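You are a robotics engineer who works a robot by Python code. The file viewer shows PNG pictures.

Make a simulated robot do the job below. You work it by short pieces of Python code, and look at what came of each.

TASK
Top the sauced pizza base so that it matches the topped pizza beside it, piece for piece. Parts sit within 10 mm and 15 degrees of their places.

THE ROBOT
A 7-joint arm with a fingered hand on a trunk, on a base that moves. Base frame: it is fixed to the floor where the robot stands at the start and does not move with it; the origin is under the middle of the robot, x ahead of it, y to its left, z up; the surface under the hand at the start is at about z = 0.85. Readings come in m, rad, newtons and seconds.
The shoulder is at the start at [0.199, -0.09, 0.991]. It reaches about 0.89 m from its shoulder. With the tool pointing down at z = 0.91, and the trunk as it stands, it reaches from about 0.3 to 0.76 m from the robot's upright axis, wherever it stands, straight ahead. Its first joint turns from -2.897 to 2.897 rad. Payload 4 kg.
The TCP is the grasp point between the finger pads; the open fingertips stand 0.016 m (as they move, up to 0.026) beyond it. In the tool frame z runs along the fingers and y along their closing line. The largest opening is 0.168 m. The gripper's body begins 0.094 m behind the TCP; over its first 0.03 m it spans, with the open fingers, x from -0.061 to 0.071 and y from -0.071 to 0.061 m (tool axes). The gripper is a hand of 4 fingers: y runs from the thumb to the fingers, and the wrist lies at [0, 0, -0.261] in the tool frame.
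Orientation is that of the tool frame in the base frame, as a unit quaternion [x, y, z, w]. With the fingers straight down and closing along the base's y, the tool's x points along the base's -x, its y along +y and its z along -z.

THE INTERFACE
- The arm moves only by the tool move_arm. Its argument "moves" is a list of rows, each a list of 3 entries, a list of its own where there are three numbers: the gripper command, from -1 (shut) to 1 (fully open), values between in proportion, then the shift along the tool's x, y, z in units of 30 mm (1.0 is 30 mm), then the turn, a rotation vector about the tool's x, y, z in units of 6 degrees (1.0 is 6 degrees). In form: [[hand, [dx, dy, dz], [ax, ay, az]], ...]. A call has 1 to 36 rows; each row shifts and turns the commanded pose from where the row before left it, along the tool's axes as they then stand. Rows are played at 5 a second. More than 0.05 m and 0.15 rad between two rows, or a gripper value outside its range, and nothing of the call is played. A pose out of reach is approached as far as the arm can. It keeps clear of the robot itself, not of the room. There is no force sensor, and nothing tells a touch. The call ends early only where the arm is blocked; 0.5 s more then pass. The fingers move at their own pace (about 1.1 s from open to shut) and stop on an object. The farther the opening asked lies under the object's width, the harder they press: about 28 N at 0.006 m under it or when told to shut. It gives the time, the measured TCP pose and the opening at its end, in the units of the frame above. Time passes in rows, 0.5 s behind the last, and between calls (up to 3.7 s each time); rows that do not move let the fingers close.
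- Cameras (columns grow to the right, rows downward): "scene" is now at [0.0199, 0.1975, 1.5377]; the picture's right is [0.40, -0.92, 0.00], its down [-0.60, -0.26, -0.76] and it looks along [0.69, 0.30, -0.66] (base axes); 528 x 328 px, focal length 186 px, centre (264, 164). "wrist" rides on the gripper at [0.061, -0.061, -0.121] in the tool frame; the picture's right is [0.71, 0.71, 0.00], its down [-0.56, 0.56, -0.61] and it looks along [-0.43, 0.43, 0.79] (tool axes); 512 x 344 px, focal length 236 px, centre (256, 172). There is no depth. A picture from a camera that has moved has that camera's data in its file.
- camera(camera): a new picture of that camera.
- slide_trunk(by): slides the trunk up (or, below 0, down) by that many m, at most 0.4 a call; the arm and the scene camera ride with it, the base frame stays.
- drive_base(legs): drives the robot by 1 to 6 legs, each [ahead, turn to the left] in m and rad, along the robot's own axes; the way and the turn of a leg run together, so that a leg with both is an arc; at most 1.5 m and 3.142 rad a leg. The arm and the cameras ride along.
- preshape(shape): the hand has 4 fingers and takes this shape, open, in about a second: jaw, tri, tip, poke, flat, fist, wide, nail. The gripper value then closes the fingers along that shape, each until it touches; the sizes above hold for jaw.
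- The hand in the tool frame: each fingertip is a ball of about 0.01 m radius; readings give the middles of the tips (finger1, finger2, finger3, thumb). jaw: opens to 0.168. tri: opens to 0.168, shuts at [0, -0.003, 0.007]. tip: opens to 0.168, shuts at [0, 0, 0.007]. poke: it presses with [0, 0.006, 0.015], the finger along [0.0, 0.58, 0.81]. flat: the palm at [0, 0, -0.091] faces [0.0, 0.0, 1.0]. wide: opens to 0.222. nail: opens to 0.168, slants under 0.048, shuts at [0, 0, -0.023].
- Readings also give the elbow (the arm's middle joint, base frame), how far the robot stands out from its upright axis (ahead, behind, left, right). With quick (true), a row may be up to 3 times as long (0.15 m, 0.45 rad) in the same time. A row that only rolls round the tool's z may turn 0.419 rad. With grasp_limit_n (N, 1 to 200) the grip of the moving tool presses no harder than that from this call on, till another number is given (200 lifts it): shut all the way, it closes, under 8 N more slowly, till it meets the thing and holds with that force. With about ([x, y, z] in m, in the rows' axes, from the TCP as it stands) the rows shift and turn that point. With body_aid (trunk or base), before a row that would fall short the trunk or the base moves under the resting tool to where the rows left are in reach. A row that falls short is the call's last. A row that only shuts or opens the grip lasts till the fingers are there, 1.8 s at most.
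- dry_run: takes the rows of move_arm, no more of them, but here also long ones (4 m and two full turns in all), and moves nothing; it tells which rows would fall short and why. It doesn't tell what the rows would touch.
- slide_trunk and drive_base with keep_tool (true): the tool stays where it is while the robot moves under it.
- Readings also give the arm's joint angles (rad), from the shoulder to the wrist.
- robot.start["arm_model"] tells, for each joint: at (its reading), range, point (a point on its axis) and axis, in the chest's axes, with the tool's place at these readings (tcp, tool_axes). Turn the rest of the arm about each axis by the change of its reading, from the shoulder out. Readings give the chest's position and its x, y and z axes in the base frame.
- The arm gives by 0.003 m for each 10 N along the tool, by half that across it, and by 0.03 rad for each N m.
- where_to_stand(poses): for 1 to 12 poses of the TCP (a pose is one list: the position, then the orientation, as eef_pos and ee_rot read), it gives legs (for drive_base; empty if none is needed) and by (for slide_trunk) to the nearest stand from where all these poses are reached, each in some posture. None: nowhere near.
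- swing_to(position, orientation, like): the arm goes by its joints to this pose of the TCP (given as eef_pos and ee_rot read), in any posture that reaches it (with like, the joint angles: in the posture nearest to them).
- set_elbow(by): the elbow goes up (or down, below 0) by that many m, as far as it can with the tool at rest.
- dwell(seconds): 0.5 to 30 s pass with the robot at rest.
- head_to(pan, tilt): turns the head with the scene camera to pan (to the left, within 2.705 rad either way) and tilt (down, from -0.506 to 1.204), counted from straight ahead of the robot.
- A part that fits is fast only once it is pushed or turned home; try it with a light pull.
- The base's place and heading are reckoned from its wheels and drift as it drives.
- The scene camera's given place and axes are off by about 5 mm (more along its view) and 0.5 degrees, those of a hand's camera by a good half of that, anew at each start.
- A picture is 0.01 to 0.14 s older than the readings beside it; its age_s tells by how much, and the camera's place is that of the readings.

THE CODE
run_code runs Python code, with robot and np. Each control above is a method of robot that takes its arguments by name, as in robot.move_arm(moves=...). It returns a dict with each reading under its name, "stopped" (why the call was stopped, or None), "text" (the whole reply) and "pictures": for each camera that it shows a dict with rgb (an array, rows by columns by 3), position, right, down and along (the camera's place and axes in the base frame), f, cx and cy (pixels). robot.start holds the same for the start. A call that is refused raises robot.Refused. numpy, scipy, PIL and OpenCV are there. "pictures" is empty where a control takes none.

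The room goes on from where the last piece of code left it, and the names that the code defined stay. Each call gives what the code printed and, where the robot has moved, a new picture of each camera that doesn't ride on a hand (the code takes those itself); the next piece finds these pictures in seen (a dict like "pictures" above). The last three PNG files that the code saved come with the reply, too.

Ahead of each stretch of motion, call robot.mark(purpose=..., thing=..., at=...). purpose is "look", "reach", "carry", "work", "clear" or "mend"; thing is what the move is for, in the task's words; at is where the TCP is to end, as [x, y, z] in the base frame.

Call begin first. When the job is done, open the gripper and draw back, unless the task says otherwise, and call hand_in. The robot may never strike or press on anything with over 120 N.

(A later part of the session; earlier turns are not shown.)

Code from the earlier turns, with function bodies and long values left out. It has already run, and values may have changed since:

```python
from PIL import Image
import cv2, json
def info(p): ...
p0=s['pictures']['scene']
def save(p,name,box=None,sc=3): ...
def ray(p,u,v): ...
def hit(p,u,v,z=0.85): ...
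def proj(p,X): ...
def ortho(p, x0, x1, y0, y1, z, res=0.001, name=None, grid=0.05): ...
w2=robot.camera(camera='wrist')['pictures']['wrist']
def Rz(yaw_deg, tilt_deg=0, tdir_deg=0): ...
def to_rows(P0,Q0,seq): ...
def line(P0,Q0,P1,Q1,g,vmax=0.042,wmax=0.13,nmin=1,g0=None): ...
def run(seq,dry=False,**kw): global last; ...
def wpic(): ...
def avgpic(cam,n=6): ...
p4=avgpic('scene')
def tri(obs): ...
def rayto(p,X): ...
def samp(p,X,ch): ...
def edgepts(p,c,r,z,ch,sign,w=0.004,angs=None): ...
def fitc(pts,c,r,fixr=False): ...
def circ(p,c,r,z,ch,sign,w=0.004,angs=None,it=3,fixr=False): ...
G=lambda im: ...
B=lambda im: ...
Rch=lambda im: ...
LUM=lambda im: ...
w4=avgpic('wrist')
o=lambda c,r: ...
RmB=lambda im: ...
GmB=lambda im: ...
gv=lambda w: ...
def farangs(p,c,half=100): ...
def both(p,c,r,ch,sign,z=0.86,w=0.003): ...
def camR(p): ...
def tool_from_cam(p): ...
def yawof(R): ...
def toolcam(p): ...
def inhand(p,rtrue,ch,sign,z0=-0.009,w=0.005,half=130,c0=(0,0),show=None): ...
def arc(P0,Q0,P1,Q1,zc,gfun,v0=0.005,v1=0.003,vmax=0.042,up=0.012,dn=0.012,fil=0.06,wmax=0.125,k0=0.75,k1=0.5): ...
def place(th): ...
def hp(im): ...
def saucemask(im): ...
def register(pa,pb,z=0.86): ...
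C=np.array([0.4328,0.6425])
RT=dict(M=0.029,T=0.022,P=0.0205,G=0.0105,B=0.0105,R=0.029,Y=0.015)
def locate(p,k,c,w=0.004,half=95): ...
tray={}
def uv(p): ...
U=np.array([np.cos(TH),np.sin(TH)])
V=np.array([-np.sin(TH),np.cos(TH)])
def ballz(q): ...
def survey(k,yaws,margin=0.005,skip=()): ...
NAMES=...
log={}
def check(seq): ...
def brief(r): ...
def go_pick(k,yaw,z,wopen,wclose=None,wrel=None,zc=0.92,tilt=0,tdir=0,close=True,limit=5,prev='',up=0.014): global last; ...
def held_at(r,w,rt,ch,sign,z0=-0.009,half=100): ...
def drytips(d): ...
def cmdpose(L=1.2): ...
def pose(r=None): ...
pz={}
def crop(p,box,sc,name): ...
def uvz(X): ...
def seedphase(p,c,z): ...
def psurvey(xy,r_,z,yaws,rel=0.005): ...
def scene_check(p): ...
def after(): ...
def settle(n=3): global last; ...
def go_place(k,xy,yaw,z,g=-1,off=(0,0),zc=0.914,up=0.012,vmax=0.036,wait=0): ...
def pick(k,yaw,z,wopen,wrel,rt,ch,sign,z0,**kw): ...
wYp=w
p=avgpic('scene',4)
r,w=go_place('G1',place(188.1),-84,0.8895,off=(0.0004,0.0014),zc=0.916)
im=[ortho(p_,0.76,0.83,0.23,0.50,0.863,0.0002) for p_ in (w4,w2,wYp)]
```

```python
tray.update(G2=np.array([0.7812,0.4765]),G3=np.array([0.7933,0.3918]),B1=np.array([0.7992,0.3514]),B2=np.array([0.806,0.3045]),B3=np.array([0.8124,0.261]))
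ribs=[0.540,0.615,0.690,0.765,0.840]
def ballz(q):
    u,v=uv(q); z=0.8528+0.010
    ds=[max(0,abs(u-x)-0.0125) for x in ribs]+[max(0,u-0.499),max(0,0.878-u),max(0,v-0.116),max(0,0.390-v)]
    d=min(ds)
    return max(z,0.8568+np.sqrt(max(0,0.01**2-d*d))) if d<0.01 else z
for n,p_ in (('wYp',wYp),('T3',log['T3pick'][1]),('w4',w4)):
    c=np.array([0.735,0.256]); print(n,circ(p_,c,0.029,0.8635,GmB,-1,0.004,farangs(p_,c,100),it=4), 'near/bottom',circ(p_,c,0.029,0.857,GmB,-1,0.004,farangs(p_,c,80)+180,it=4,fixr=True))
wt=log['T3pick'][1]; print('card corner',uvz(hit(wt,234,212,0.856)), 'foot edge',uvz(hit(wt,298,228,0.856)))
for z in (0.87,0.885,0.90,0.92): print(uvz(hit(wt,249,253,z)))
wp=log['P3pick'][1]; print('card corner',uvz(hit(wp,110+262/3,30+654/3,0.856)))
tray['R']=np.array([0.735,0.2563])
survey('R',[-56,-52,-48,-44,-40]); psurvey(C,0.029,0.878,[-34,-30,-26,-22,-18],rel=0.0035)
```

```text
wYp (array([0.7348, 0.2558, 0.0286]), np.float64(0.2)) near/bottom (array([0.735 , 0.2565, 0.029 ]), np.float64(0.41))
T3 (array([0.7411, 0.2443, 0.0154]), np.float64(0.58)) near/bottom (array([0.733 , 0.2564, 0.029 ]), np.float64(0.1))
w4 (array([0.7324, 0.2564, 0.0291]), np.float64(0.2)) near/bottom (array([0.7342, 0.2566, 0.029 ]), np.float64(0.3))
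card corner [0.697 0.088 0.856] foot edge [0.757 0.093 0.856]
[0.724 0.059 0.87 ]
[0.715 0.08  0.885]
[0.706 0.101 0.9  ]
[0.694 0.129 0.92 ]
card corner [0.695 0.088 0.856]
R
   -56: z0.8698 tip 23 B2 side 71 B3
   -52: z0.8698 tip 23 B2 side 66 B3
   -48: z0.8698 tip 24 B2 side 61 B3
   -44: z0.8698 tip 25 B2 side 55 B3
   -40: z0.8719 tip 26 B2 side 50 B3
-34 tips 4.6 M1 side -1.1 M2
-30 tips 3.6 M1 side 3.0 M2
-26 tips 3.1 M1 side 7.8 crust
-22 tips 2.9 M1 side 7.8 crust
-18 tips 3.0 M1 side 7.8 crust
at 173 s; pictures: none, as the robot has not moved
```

```python
box=(290,90,400,220);sc=8
im=cv2.resize(p0['rgb'][box[1]:box[3],box[0]:box[2]],None,fx=sc,fy=sc,interpolation=cv2.INTER_CUBIC)
def draw(im,p,pts,col):
    q=((proj(p,pts)-[box[0],box[1]]+0.5)*sc).astype(np.int32); cv2.polylines(im,[q],True,col,1)
a=np.linspace(0,2*np.pi,40); Wc=np.array([0.3371,0.1901,1.369])
for L,col in ((-0.04,(255,0,0)),(0.04,(0,255,0)),(-0.055,(255,255,0)),(0.055,(0,255,255))):
    draw(im,p0,Wc+np.c_[np.full(40,L),0.033*np.cos(a),0.033*np.sin(a)],col)
for z,rr in ((1.108+0.105,0.055),(1.108+0.15,0.04),(1.108+0.19,0.035)):
    draw(im,p0,np.c_[0.3371+rr*np.cos(a),0.1901+rr*np.sin(a),np.full(40,z)],(255,0,255))
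Image.fromarray(im).save('o0.png')
P,Qc=pose()
for k,yw in (('R',-47),('G2',-98),('G3',-98),('B1',-98),('B2',-82),('B3',-82)):
    d=robot.dry_run(moves=to_rows(P,Qc,arc(P,Qc,np.array([*tray[k],0.873]),Rz(yw),0.916,0))); print(k,d['text'][:200].split('\n')[0])
```

```text
R every row is in reach
G2 every row is in reach
G3 every row is in reach
B1 every row is in reach
B2 every row is in reach
B3 every row is in reach
at 173 s; pictures: scene, o0.png
```

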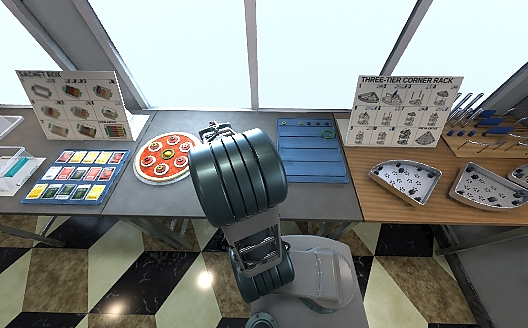

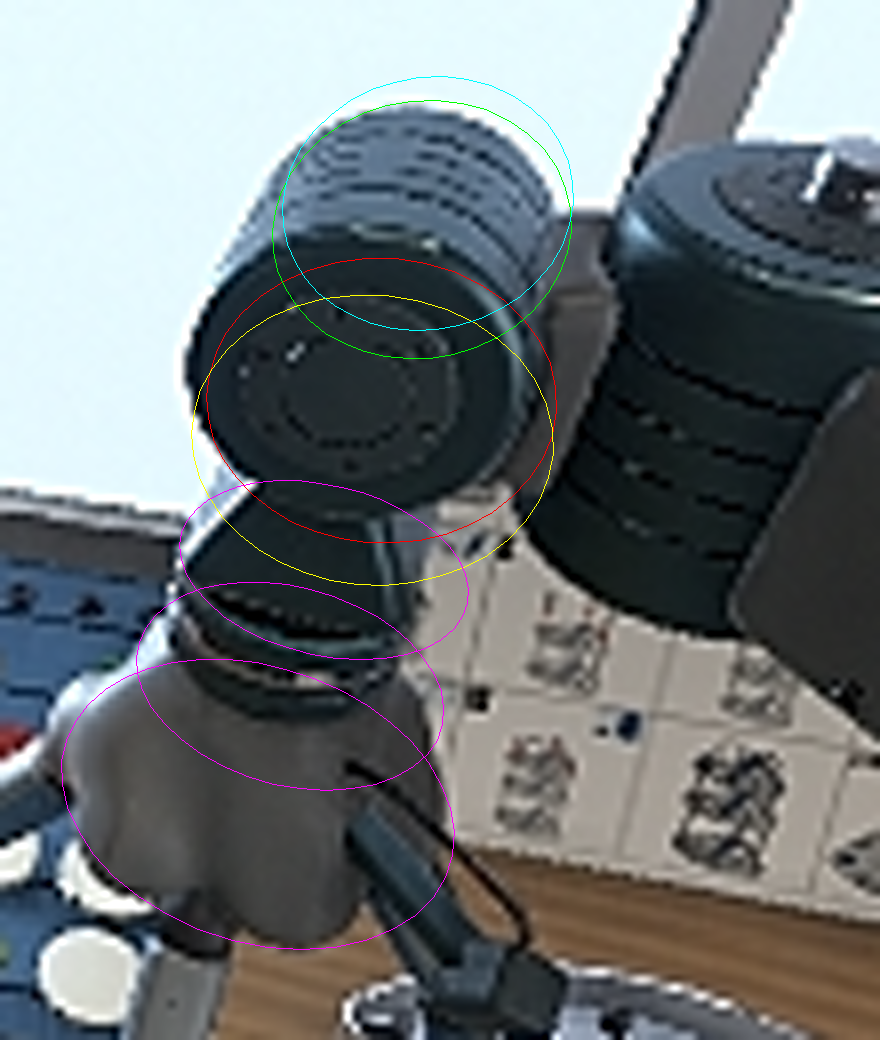

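```python
r,w=pick('R',-47,0.872,0.067,0.031,0.0288,GmB,-1,-0.0085,zc=0.913)
save(w,'w0.png',None,2.5)
```

```text
t 179.3 pos [0.7361 0.2549 0.8713] err mm [ 1.1 -1.4 -0.7] rot err deg 0.31 open 0.0526 stopped None q [-0.342, 0.782, 0.838, 1.168, -0.009, 1.136, -1.019] chest z 1.0726
tips [[0.1147, 0.0002, -0.0051], [0.0001, 0.036, 0.0072], [-0.1141, -0.001, -0.0067], [-0.0005, -0.0361, 0.0069]]
(array([ 0.0021, -0.001 ,  0.0067]), array([ 0.0013, -0.0002,  0.0085]), np.float64(0.0292), np.float64(0.19))
noise 1.0667993810258474
at 179 s; pictures: scene, o0.png, w0.png
```

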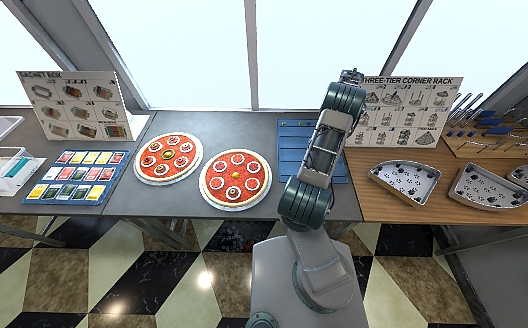

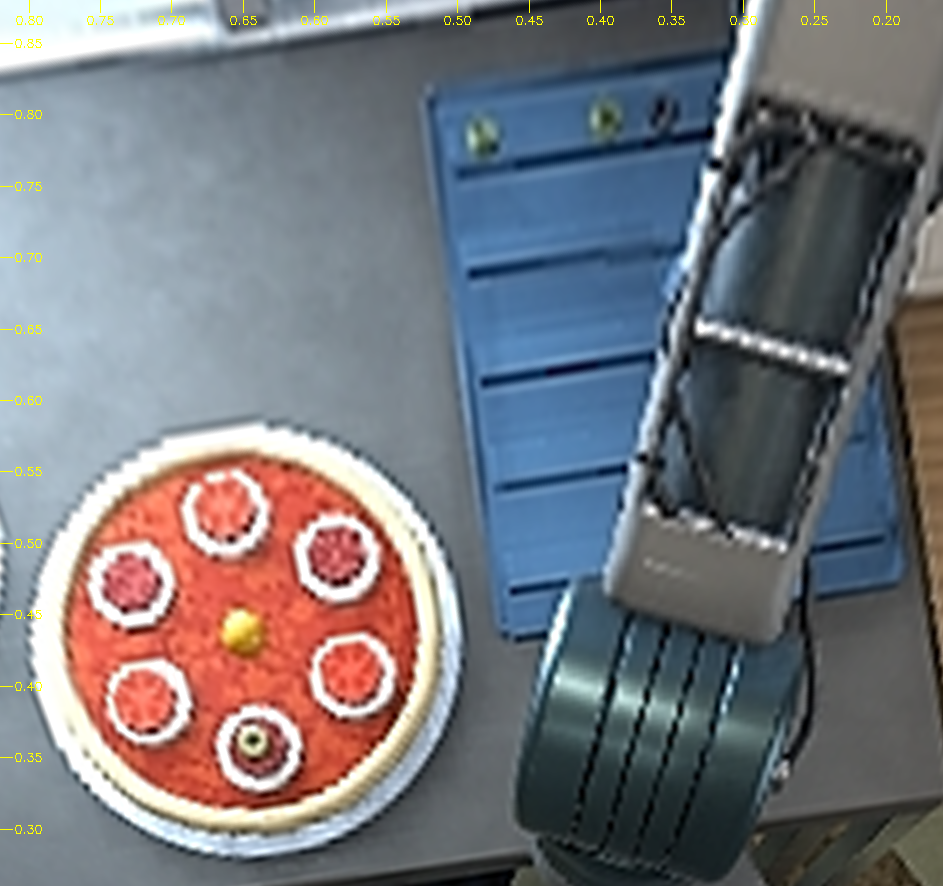

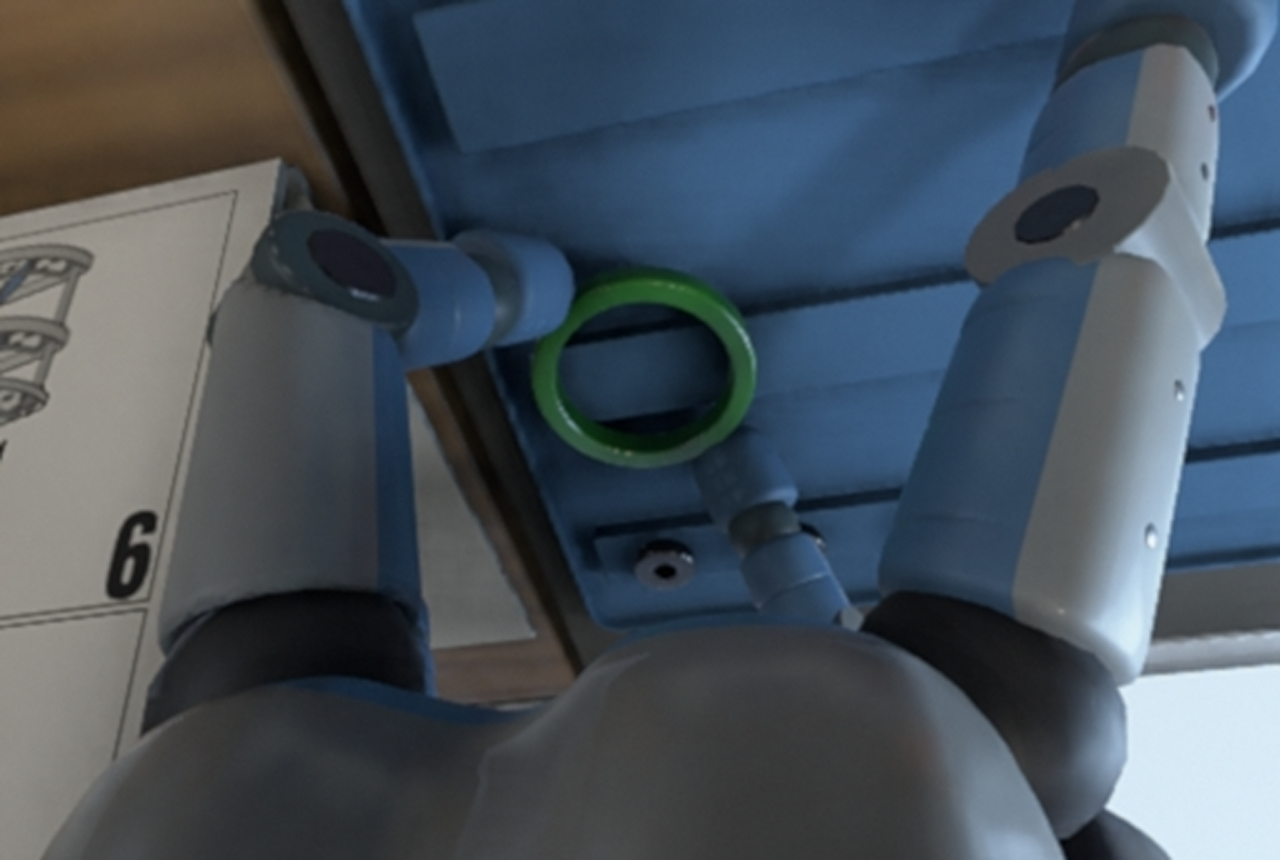

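```python
wRp=w; print('B3',hit(w,665/2.5-0.3,571/2.5-0.3,0.863),tray['B3'])
wg=log['G1place'][1]; print('dome',circ(wg,C,0.0146,0.8595,G,-1,0.004,farangs(wg,C,70)+180,it=4,fixr=True),C)
def go_place(k,xy,yaw,z,g=-1,off=(0,0),zc=0.914,up=0.012,dn=0.012,vmax=0.036,wait=0):
    P,Qc=pose(); Q1=Rz(yaw)
    o_=Q1.apply([off[0],off[1],0]); tg=np.array([xy[0]-o_[0],xy[1]-o_[1],z])
    seq=arc(P,Qc,tg,Q1,zc,g,up=up,dn=dn,v0=0.004,vmax=vmax,k0=0.6,k1=0.45); check(seq)
    seq=[(g,P,Qc)]*wait+seq
    robot.mark(purpose='carry',thing=NAMES[k[0]],at=tg.tolist())
    r=run(seq); brief(r)
    w=wpic(); log[k+'place']=(r,w); save(w,'w0.png',(110,0,410,270),3)
    return r,w
tray.pop('R')
r,w=go_place('R',C,-82,0.878,off=(0.0013,-0.0002),zc=0.914,dn=0.02,wait=1)
print(inhand(w,0.0288,G,-1,z0=-0.0075,w=0.003,half=100))
```

```text
B3 [0.81077151 0.26190669 0.863     ] [0.8124 0.261 ]
dome (array([0.4315, 0.6413, 0.0146]), np.float64(0.51)) [0.4328 0.6425]
t 184.2 pos [0.4331 0.6414 0.8789] err mm [-0.1  0.2  0.9] rot err deg 0.43 open 0.0522 stopped None q [-1.312, 0.972, 0.291, 2.04, 0.0, 0.806, 0.354] chest z 1.0708
tips [[0.1058, 0.0003, 0.0007], [0.0001, 0.036, 0.0072], [-0.1021, -0.0007, 0.0038], [-0.0005, -0.0361, 0.0069]]
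(array([ 0.0018, -0.    ,  0.0071]), array([0.0016, 0.0002, 0.0075]), np.float64(0.0289), np.float64(0.1))
at 184 s; pictures: scene, w0.png
```

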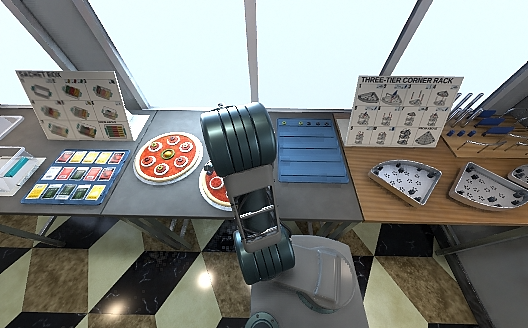

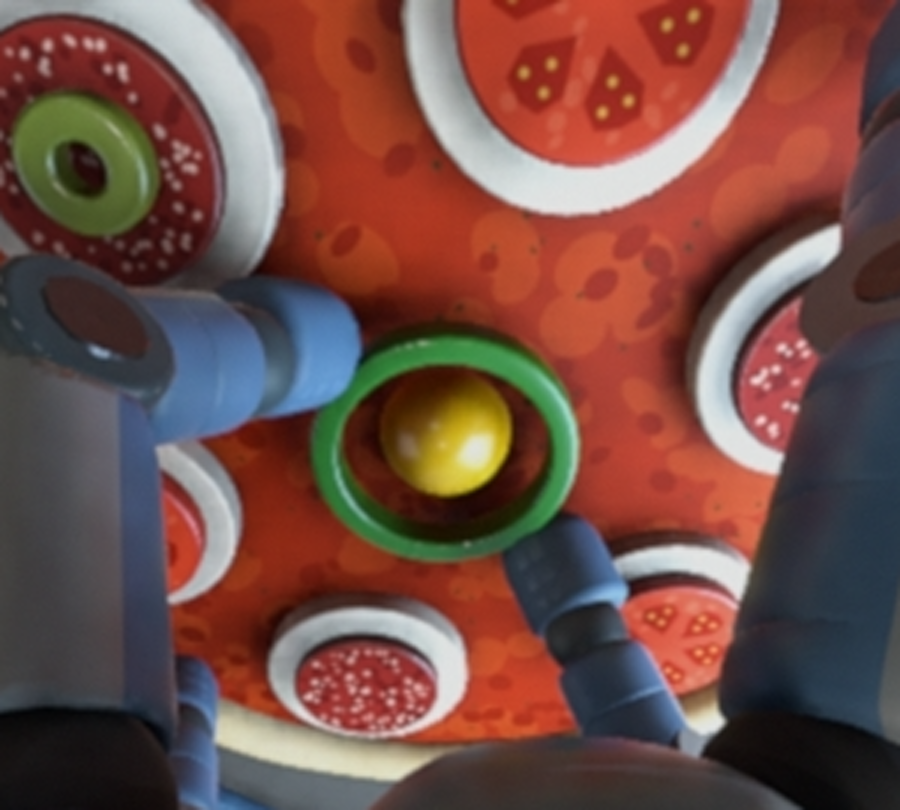

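```python
pz['R']=(C,0.029,0.867); tray['B3']=np.array([0.8116,0.2614])
survey('G2',[-102,-98,-94]); survey('G3',[-102,-98,-94],skip=('G2',)); survey('B1',[-98,-90,-82],skip=('G2','G3'))
for th in (68.1,308.1): psurvey(place(th),0.0105,0.8895,[-98,-90])
```

```text
G2
   -102: z0.8728 tip 60 G3 side 16 G3
   -98: z0.8726 tip 62 G3 side 10 G3
   -94: z0.8724 tip 63 G3 side 5 G3
G3
   -102: z0.8728 tip 18 B1 side 16 B2
   -98: z0.8726 tip 19 B1 side 10 B2
   -94: z0.8725 tip 21 B1 side 4 B2
B1
   -98: z0.8727 tip 25 B2 side 8 B3
   -90: z0.8724 tip 28 B2 side -3 B3
   -82: z0.8723 tip 30 B2 side -9 B3
-98 tips 0.5 P3 side 7.5 R
-90 tips 0.5 P3 side 10.6 R
-98 tips 0.5 P1 side 5.5 T3
-90 tips 0.5 P1 side 11.5 M5
at 184 s; pictures: none, as the robot has not moved
```

```python
r,w=pick('G2',-100,0.8736,0.031,0.063,0.0105,GmB,-1,-0.0108,up=0.02,zc=0.92)
ortho(w,0.76,0.83,0.23,0.50,0.863,0.0002,'o1.png',grid=0.02);
```

```text
t 189.7 pos [0.781  0.476  0.8739] err mm [-0.2 -0.5  0.3] rot err deg 0.32 open 0.0158 stopped None q [-0.449, 0.482, 1.058, 0.752, -0.012, 1.328, 0.311] chest z 1.071
tips [[0.1195, 0.0, -0.0086], [0.0003, 0.0184, 0.0076], [-0.1198, -0.0003, -0.0092], [0.0002, -0.0167, 0.0056]]
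190.2 [0.7809, 0.476, 0.8739] 0.0157 [[0.1099, 0.0001, -0.001], [0.0003, 0.0184, 0.0076], [-0.1099, -0.0008, -0.0007], [0.0002, -0.0167, 0.0056]]
(array([0.0005, 0.0016, 0.0134]), array([0.0017, 0.0004, 0.0108]), np.float64(0.0103), np.float64(0.29))
noise 1.0675552744719936
at 190 s; pictures: scene, w0.png, o0.png, o1.png
```

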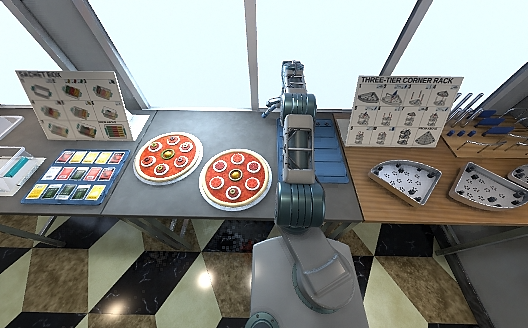

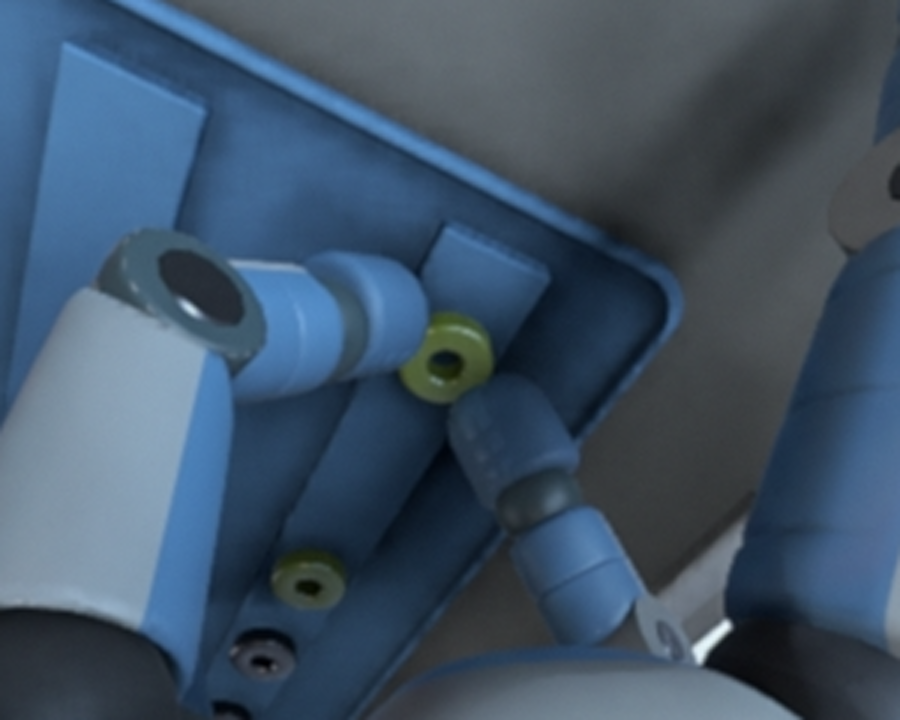

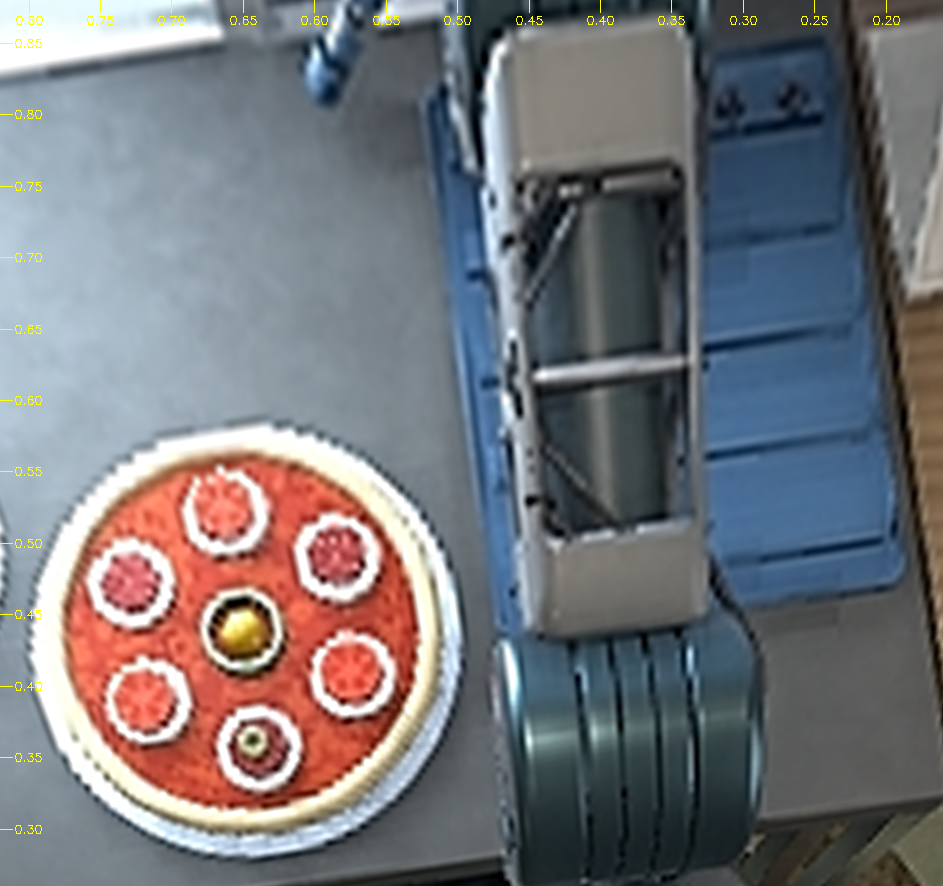

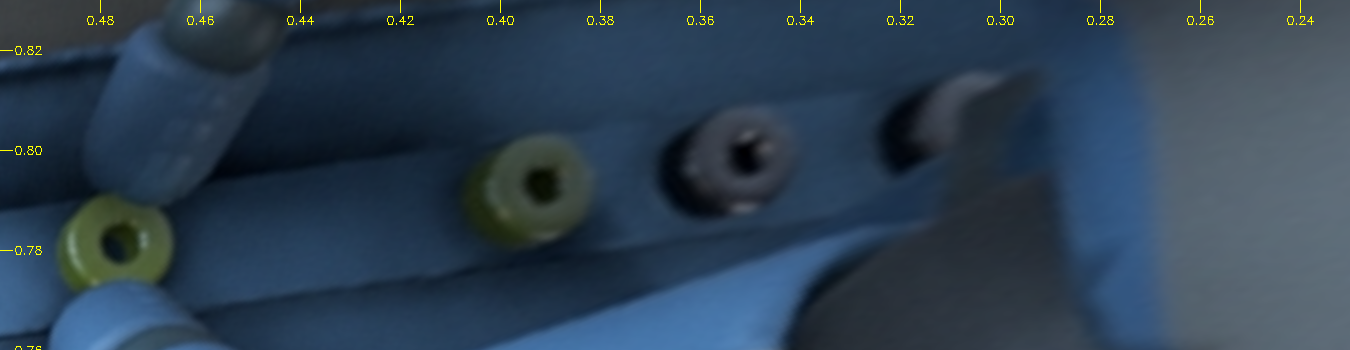

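```python
tray.pop('G2')
r,w=go_place('G2',place(68.1),-96,0.8895,off=(0.0013,0.0006),zc=0.916)
print(inhand(w,0.0105,G,-1,z0=-0.0108,w=0.003,half=100))
pz['G2']=(place(68.1),0.0105,0.876)
```

```text
t 194.2 pos [0.4624 0.7186 0.8909] err mm [-0.4  0.8  1.4] rot err deg 0.20 open 0.0155 stopped None q [-1.29, 0.81, 0.478, 1.705, 0.003, 0.962, 0.738] chest z 1.0703
tips [[0.1017, -0.0001, 0.0014], [-0.0002, 0.0165, 0.0068], [-0.1113, -0.0003, -0.0036], [0.0002, -0.0167, 0.0056]]
(array([0.0013, 0.0007, 0.0121]), array([0.0019, 0.0001, 0.0108]), np.float64(0.0104), np.float64(0.1))
at 194 s; pictures: scene, w0.png
```

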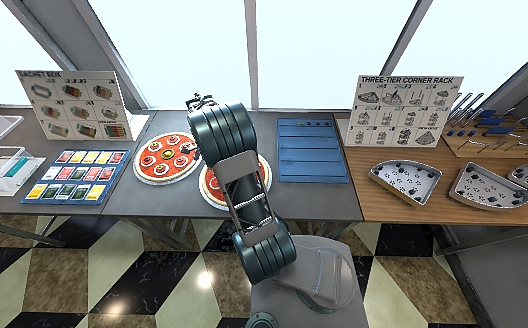

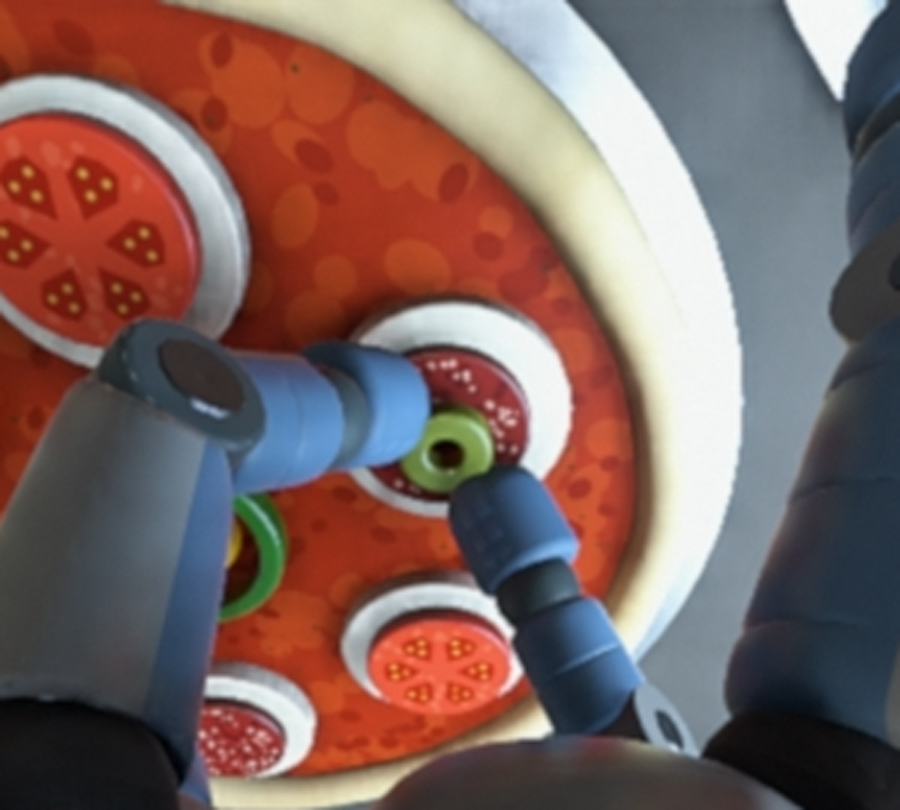

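```python
tray['G3']=np.array([0.7932,0.3922])
r,w=pick('G3',-99,0.8734,0.031,0.031,0.0105,GmB,-1,-0.0108,up=0.016,zc=0.918)
ortho(w,0.76,0.83,0.23,0.50,0.863,0.0002,'o1.png',grid=0.02);
```

```text
t 200.4 pos [0.7921 0.3916 0.8734] err mm [-1.1 -0.6  0. ] rot err deg 0.29 open 0.016 stopped None q [-0.337, 0.494, 1.051, 0.773, -0.009, 1.318, 0.162] chest z 1.0716
tips [[0.1124, 0.0, -0.0036], [-0.0009, 0.0178, 0.0054], [-0.1132, -0.0003, -0.0047], [-0.0001, -0.0163, 0.007]]
(array([-0.0007,  0.0015,  0.0121]), array([-0.0001,  0.0009,  0.0108]), np.float64(0.0104), np.float64(0.21))
noise 1.0669984033930013
at 200 s; pictures: scene, w0.png, o0.png, o1.png
```

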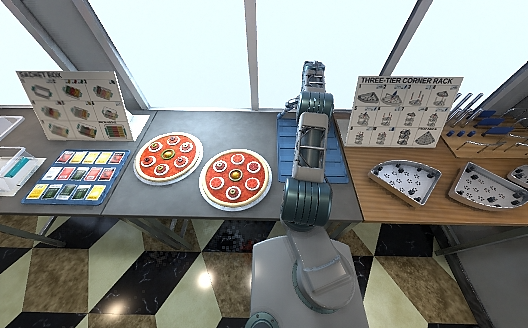

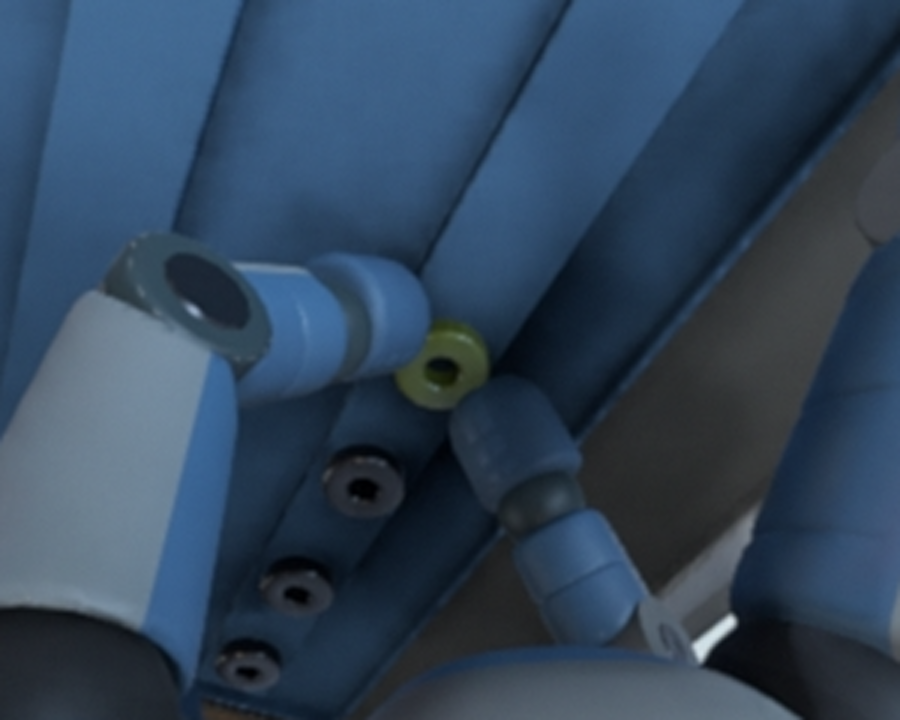

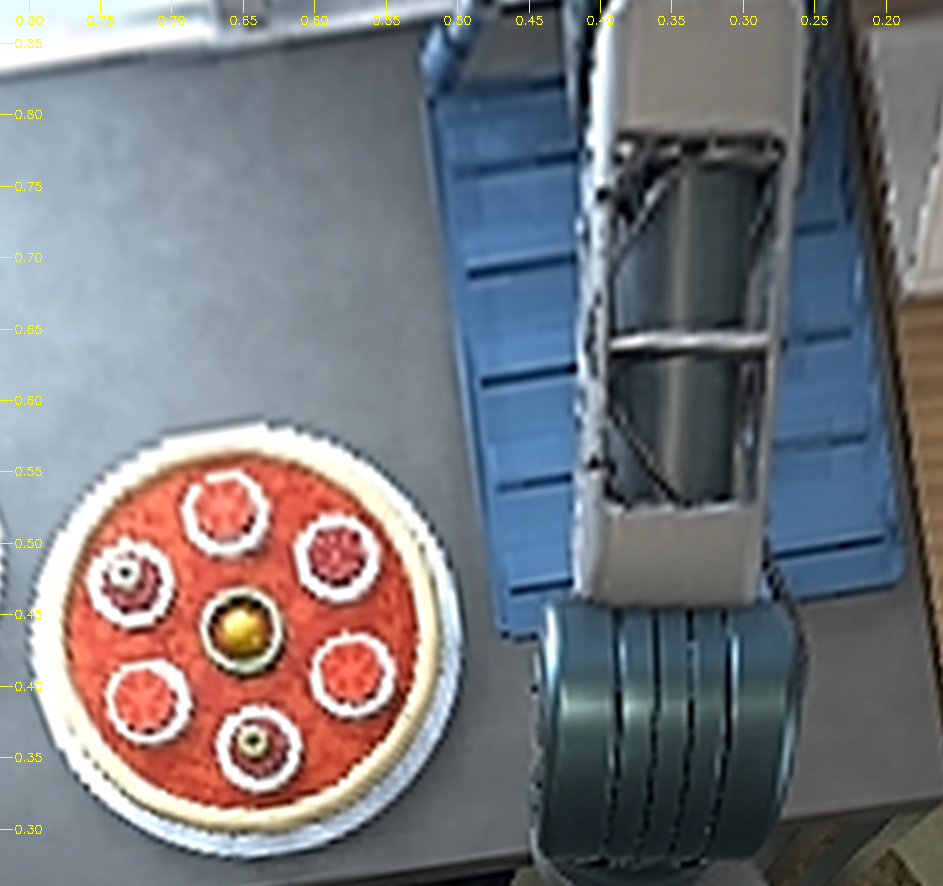

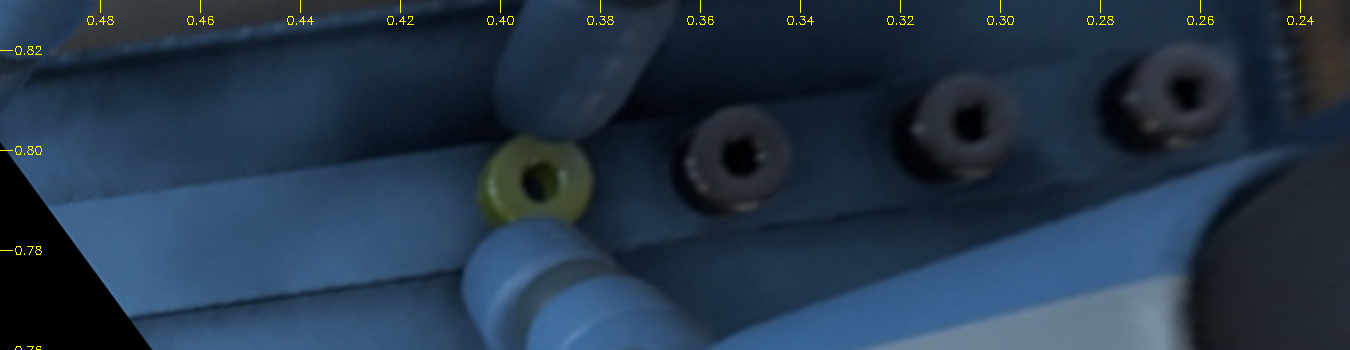

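```python
tray.pop('G3'); tray.update(B1=np.array([0.799,0.3515]),B2=np.array([0.8057,0.3055]),B3=np.array([0.8114,0.262]))
r,w=go_place('G3',place(308.1),-92,0.8895,off=(-0.0002,0.001),zc=0.916,wait=1)
print(inhand(w,0.0105,G,-1,z0=-0.0108,w=0.003,half=100))
pz['G3']=(place(308.1),0.0105,0.876)
for th in (8.1,128.1,248.1): print(th); psurvey(place(th),0.0105,0.8905,[-98,-90,-82])
```

```text
t 204.3 pos [0.4835 0.5776 0.8902] err mm [ 0.8 -0.2  0.7] rot err deg 0.37 open 0.016 stopped None q [-1.255, 1.126, 0.316, 1.96, -0.003, 0.864, 0.33] chest z 1.0713
tips [[0.1029, -0.0003, 0.0024], [-0.0009, 0.0178, 0.0054], [-0.1022, 0.0003, 0.0017], [0.0, -0.0155, 0.006]]
(array([-0.0005,  0.002 ,  0.0121]), array([0.0001, 0.0014, 0.0108]), np.float64(0.0104), np.float64(0.09))
8.1
-98 tips 0.5 T3 side 7.9 P1
-90 tips 0.5 T3 side 8.0 crust
-82 tips 0.5 T3 side 6.5 crust
128.1
-98 tips 0.5 T1 side 7.9 P2
-90 tips 0.5 T1 side 12.4 M3
-82 tips 0.5 T1 side 12.8 M6
248.1
-98 tips 0.5 T2 side 8.5 R
-90 tips 0.5 T2 side 11.5 R
-82 tips 0.5 T2 side 12.8 M2
at 204 s; pictures: scene, w0.png
```

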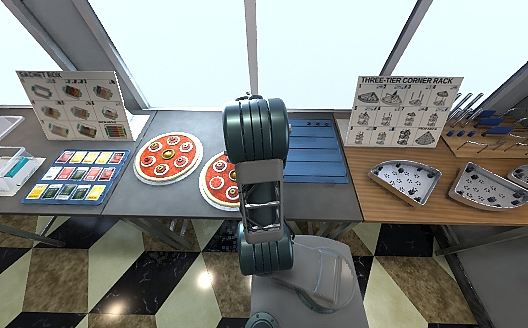

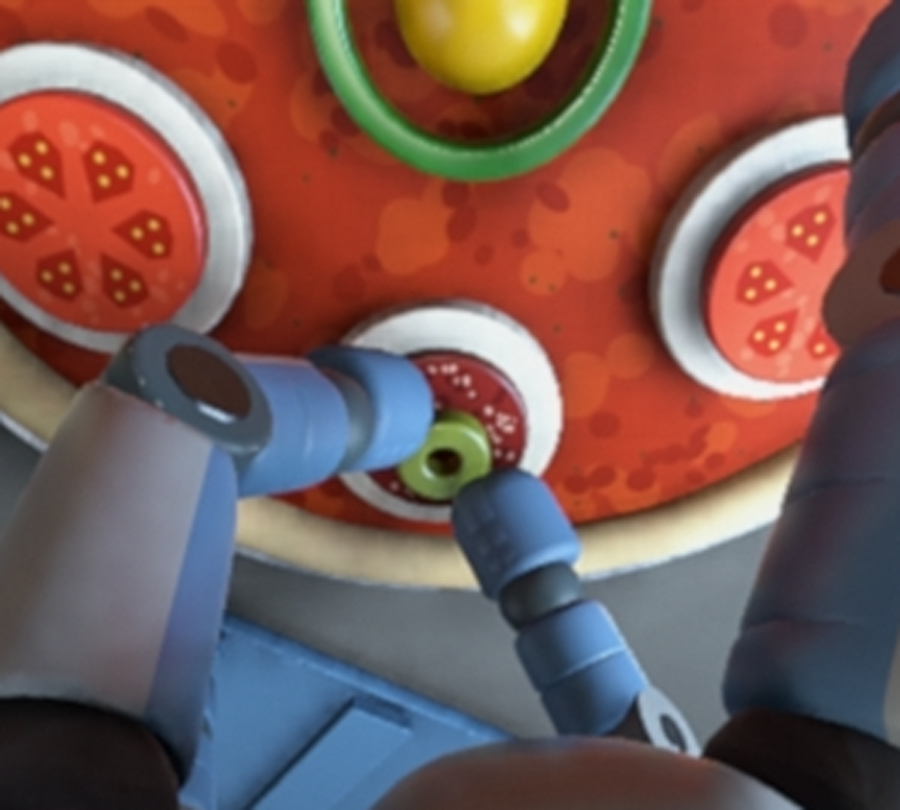

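```python
r,w=pick('B1',-99,0.8734,0.030,0.031,0.0102,GmB,-1,-0.0108,up=0.016,zc=0.918)
def hole(w,z=0.0108):
    q=toolcam(w); xs=np.arange(-0.006,0.006,0.0002); X,Y=np.meshgrid(xs,xs,indexing='ij')
    v=samp(q,np.stack([X,Y,np.full_like(X,-z)],-1),LUM); v=cv2.GaussianBlur(v,(0,0),7)
    i,j=np.unravel_index(v.argmin(),v.shape); return np.round([xs[i],-xs[j]],4)
print('hole',hole(w),'check on green',hole(log['G3pick'][1]))
```

```text
t 210.0 pos [0.8002 0.3489 0.8724] err mm [ 1.2 -2.6 -1. ] rot err deg 0.37 open 0.018 stopped None q [-0.271, 0.487, 1.063, 0.747, -0.007, 1.328, 0.105] chest z 1.0706
tips [[0.1168, -0.0004, -0.0075], [0.0, 0.0173, 0.006], [-0.117, 0.0003, -0.0068], [-0.0002, -0.0178, 0.0059]]
(array([-0.0004,  0.0007,  0.0108]), array([-0.0004,  0.0007,  0.0108]), np.float64(0.0102), np.float64(0.76))
noise 1.0654763299195402
hole [0.0002 0.0008] check on green [0.0008 0.0008]
at 210 s; pictures: scene, w0.png, o0.png
```

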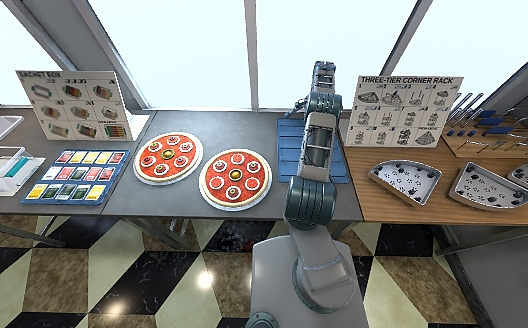

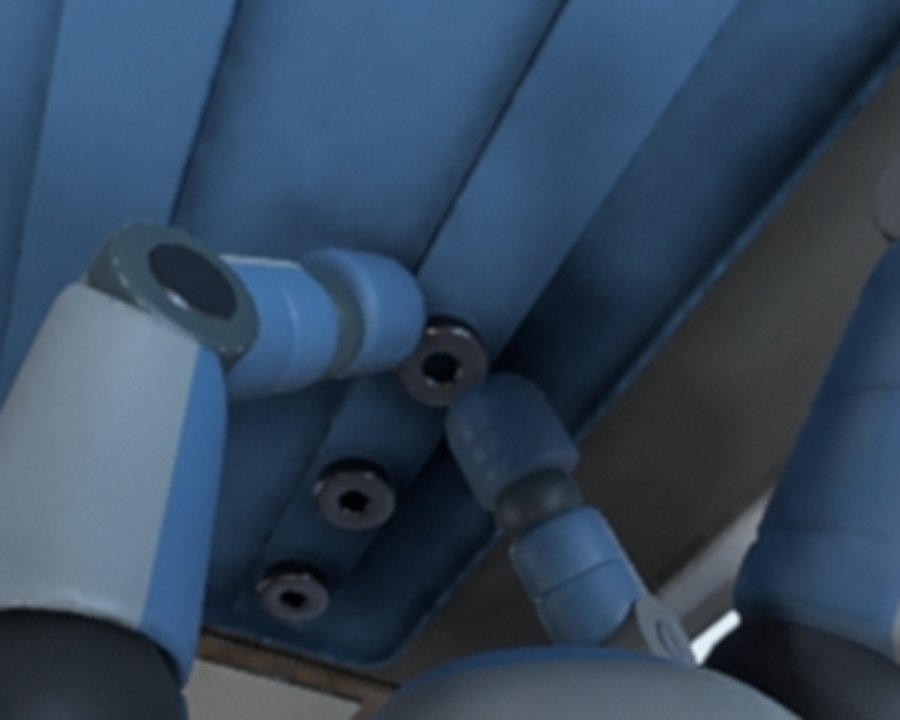

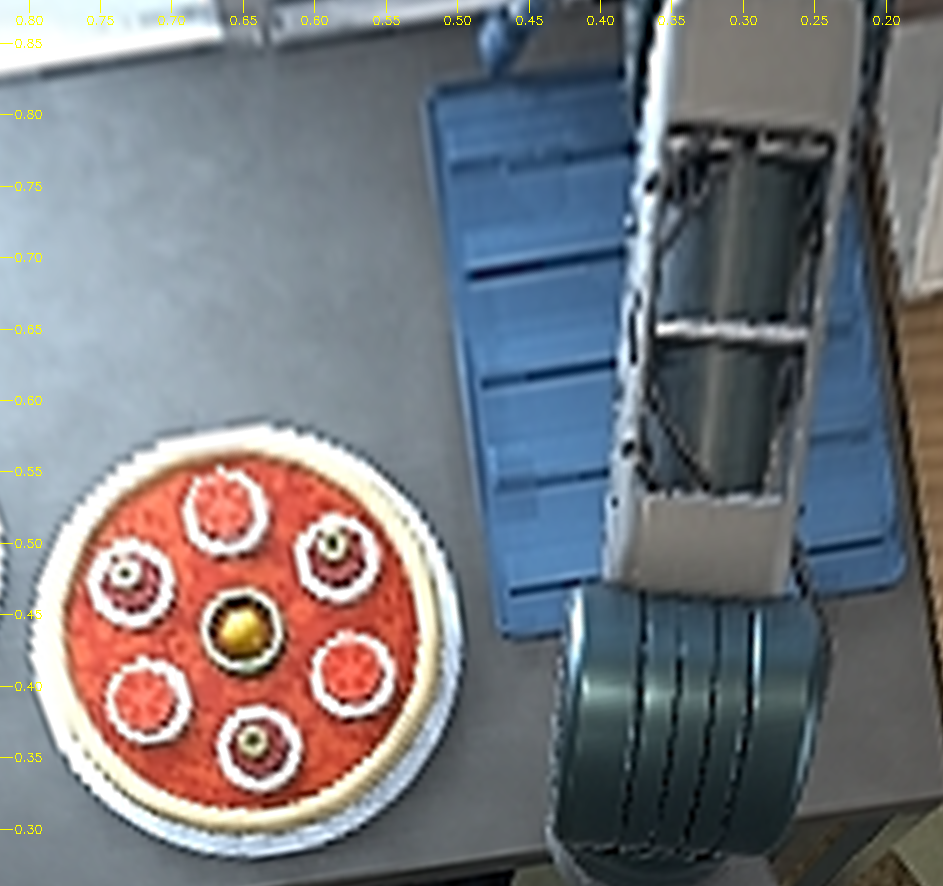

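```python
tray.pop('B1')
r,w=go_place('B1',place(128.1),-88,0.8903,off=(-0.0002,0.0007),zc=0.916,wait=2)
print('hole',hole(w))
pz['B1']=(place(128.1),0.0105,0.877)
```

```text
t 215.3 pos [0.3825 0.7081 0.8916] err mm [1.3 0.5 1.3] rot err deg 0.11 open 0.0181 stopped None q [-1.449, 0.908, 0.311, 1.955, -0.002, 0.878, 0.667] chest z 1.0694
tips [[0.1024, 0.0003, 0.0026], [-0.0005, 0.0165, 0.0064], [-0.1021, -0.0008, 0.0023], [-0.0002, -0.0178, 0.0059]]
hole [-0.0004  0.0012]
at 215 s; pictures: scene, w0.png
```

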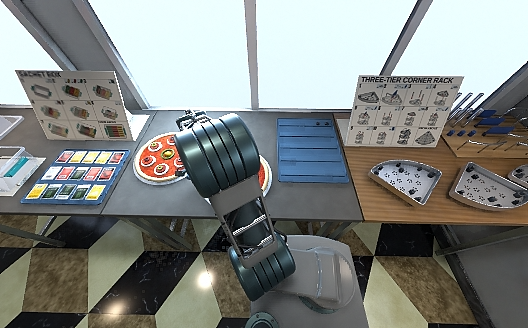

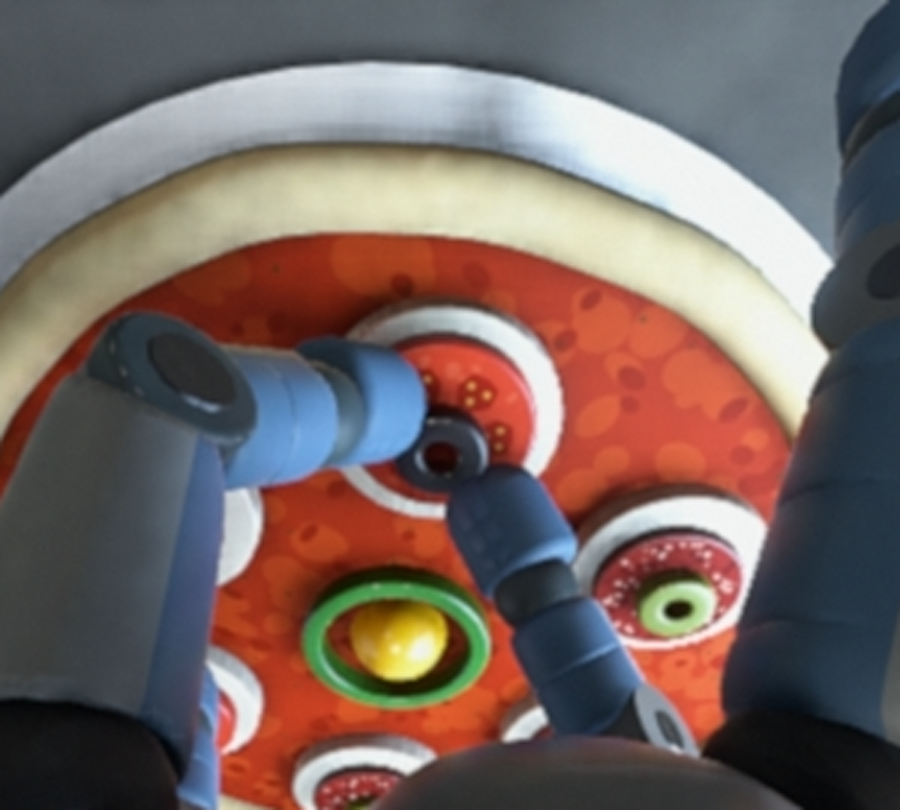

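```python
def handpts():
    L=[]
    def seg(a,b,ra,rb):
        for t in np.linspace(0,1,8): L.append([*(np.array(a)*(1-t)+np.array(b)*t),ra*(1-t)+rb*t])
    for s in(1,-1):
        seg((s*0.043,0,-0.10),(s*0.083,0,-0.055),0.017,0.016); seg((s*0.083,0,-0.055),(s*0.124,0,-0.013),0.014,0.011); seg((s*0.075,0,-0.05),(s*0.102,0,0.003),0.014,0.011)
        seg((0,s*0.043,-0.10),(0,s*0.060,-0.045),0.017,0.016); seg((0,s*0.060,-0.045),(0,s*0.022,0.007),0.014,0.011)
    seg((0,0,-0.11),(0,0,-0.16),0.052,0.04); seg((0,0,-0.16),(0,0,-0.261),0.04,0.04); seg((0.061,-0.061,-0.125),(0.03,-0.03,-0.14),0.025,0.015)
    return np.array(L)
HP=handpts()
def cardgap(seq):
    best=(9,)
    b=np.array([0.697,0.856]); t=np.array([0.84,1.116]); e=(t-b)/np.linalg.norm(t-b); Lc=np.linalg.norm(t-b)
    for i in range(len(seq)-1):
        for f in (0,0.33,0.66):
            p=seq[i][1]*(1-f)+seq[i+1][1]*f; X=p+seq[i][2].apply(HP[:,:3]); u=X[:,:2]@U; v=X[:,:2]@V
            q=np.c_[u,X[:,2]]-b; s=np.clip(q@e,0,Lc); dn=np.linalg.norm(q-np.outer(s,e),axis=1)
            d=np.hypot(np.maximum(dn-0.005,0),np.maximum(v-0.089,0))-HP[:,3]
            if d.min()<best[0]: best=(round(d.min(),4),i,np.round(HP[d.argmin(),:3],3).tolist())
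    return best
P,Qc=pose()
for k,src in (('B2',128.1),('B3',8.1),('B3',248.1)):
    for yw in (-82,-72,-66,-60):
        tg=np.array([*tray[k],0.8734])
        s1=arc(np.array([*place(src),0.89]),Rz(-88),tg,Rz(yw),0.912,0,dn=0.016)
        outs=[cardgap(arc(tg,Rz(yw),np.array([*place(d_),0.89]),Rz(-84),0.912,0)) for d_ in (8.1,248.1)]
        print(k,src,yw,'in',cardgap(s1),'out',outs)
```

```text
B2 128.1 -82 in (np.float64(0.046), 13, [-0.124, 0.0, -0.013]) out [(np.float64(0.053), 2, [-0.083, 0.0, -0.055]), (np.float64(0.0331), 3, [-0.124, 0.0, -0.013])]
B2 128.1 -72 in (np.float64(0.0595), 14, [-0.083, 0.0, -0.055]) out [(np.float64(0.0599), 0, [0.0, 0.0, -0.232]), (np.float64(0.0453), 3, [-0.124, 0.0, -0.013])]
B2 128.1 -66 in (np.float64(0.0599), 16, [0.0, 0.0, -0.11]) out [(np.float64(0.0599), 0, [0.0, 0.0, -0.232]), (np.float64(0.0517), 4, [-0.124, 0.0, -0.013])]
B2 128.1 -60 in (np.float64(0.0599), 16, [0.0, 0.0, -0.11]) out [(np.float64(0.0599), 0, [0.0, 0.0, -0.232]), (np.float64(0.0589), 4, [-0.124, 0.0, -0.013])]
B3 8.1 -82 in (np.float64(0.0161), 16, [0.0, 0.0, -0.232]) out [(np.float64(0.0161), 0, [0.0, 0.0, -0.232]), (np.float64(0.009), 4, [-0.124, 0.0, -0.013])]
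B3 8.1 -72 in (np.float64(0.0161), 16, [0.0, 0.0, -0.232]) out [(np.float64(0.0161), 0, [0.0, 0.0, -0.232]), (np.float64(0.0161), 0, [0.0, 0.0, -0.232])]
B3 8.1 -66 in (np.float64(0.0161), 16, [0.0, 0.0, -0.232]) out [(np.float64(0.0161), 0, [0.0, 0.0, -0.232]), (np.float64(0.0161), 0, [0.0, 0.0, -0.232])]
B3 8.1 -60 in (np.float64(0.0161), 16, [0.0, 0.0, -0.232]) out [(np.float64(0.0161), 0, [0.0, 0.0, -0.232]), (np.float64(0.0161), 0, [0.0, 0.0, -0.232])]
B3 248.1 -82 in (np.float64(0.0073), 11, [-0.124, 0.0, -0.013]) out [(np.float64(0.0161), 0, [0.0, 0.0, -0.232]), (np.float64(0.009), 4, [-0.124, 0.0, -0.013])]
B3 248.1 -72 in (np.float64(0.0161), 17, [0.0, 0.0, -0.232]) out [(np.float64(0.0161), 0, [0.0, 0.0, -0.232]), (np.float64(0.0161), 0, [0.0, 0.0, -0.232])]
B3 248.1 -66 in (np.float64(0.0161), 17, [0.0, 0.0, -0.232]) out [(np.float64(0.0161), 0, [0.0, 0.0, -0.232]), (np.float64(0.0161), 0, [0.0, 0.0, -0.232])]
B3 248.1 -60 in (np.float64(0.0161), 17, [0.0, 0.0, -0.232]) out [(np.float64(0.0161), 0, [0.0, 0.0, -0.232]), (np.float64(0.0161), 0, [0.0, 0.0, -0.232])]
at 215 s; pictures: scene
```

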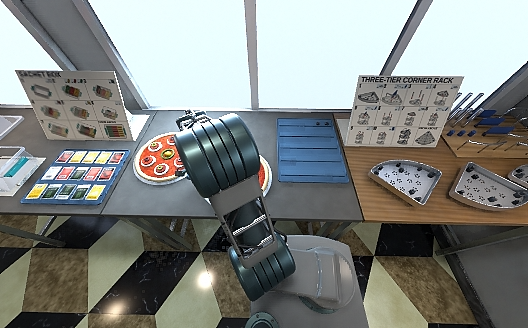

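```python
r,w=pick('B2',-66,0.8735,0.030,0.030,0.0102,GmB,-1,-0.0108,up=0.016,zc=0.915)
print('hole',hole(w)); save(w,'w0.png',None,2.5)
ortho(w,0.76,0.85,0.22,0.36,0.863,0.0002,'o1.png',grid=0.02);
```

```text
t 222.2 pos [0.8068 0.3063 0.874 ] err mm [1.1 0.8 0.5] rot err deg 0.17 open 0.0167 stopped None q [-0.176, 0.449, 1.096, 0.684, -0.002, 1.36, -0.525] chest z 1.0708
tips [[0.1119, -0.0007, -0.0033], [0.0002, 0.0181, 0.0072], [-0.113, 0.0011, -0.0036], [-0.0002, -0.0158, 0.0058]]
(array([ 0.0246, -0.0286, -0.0381]), array([ 0.003 , -0.0094,  0.0108]), np.float64(0.0162), np.float64(0.77))
noise 1.0658007244020908
hole [-0.0002  0.0012]
at 222 s; pictures: scene, o0.png, w0.png, o1.png
```

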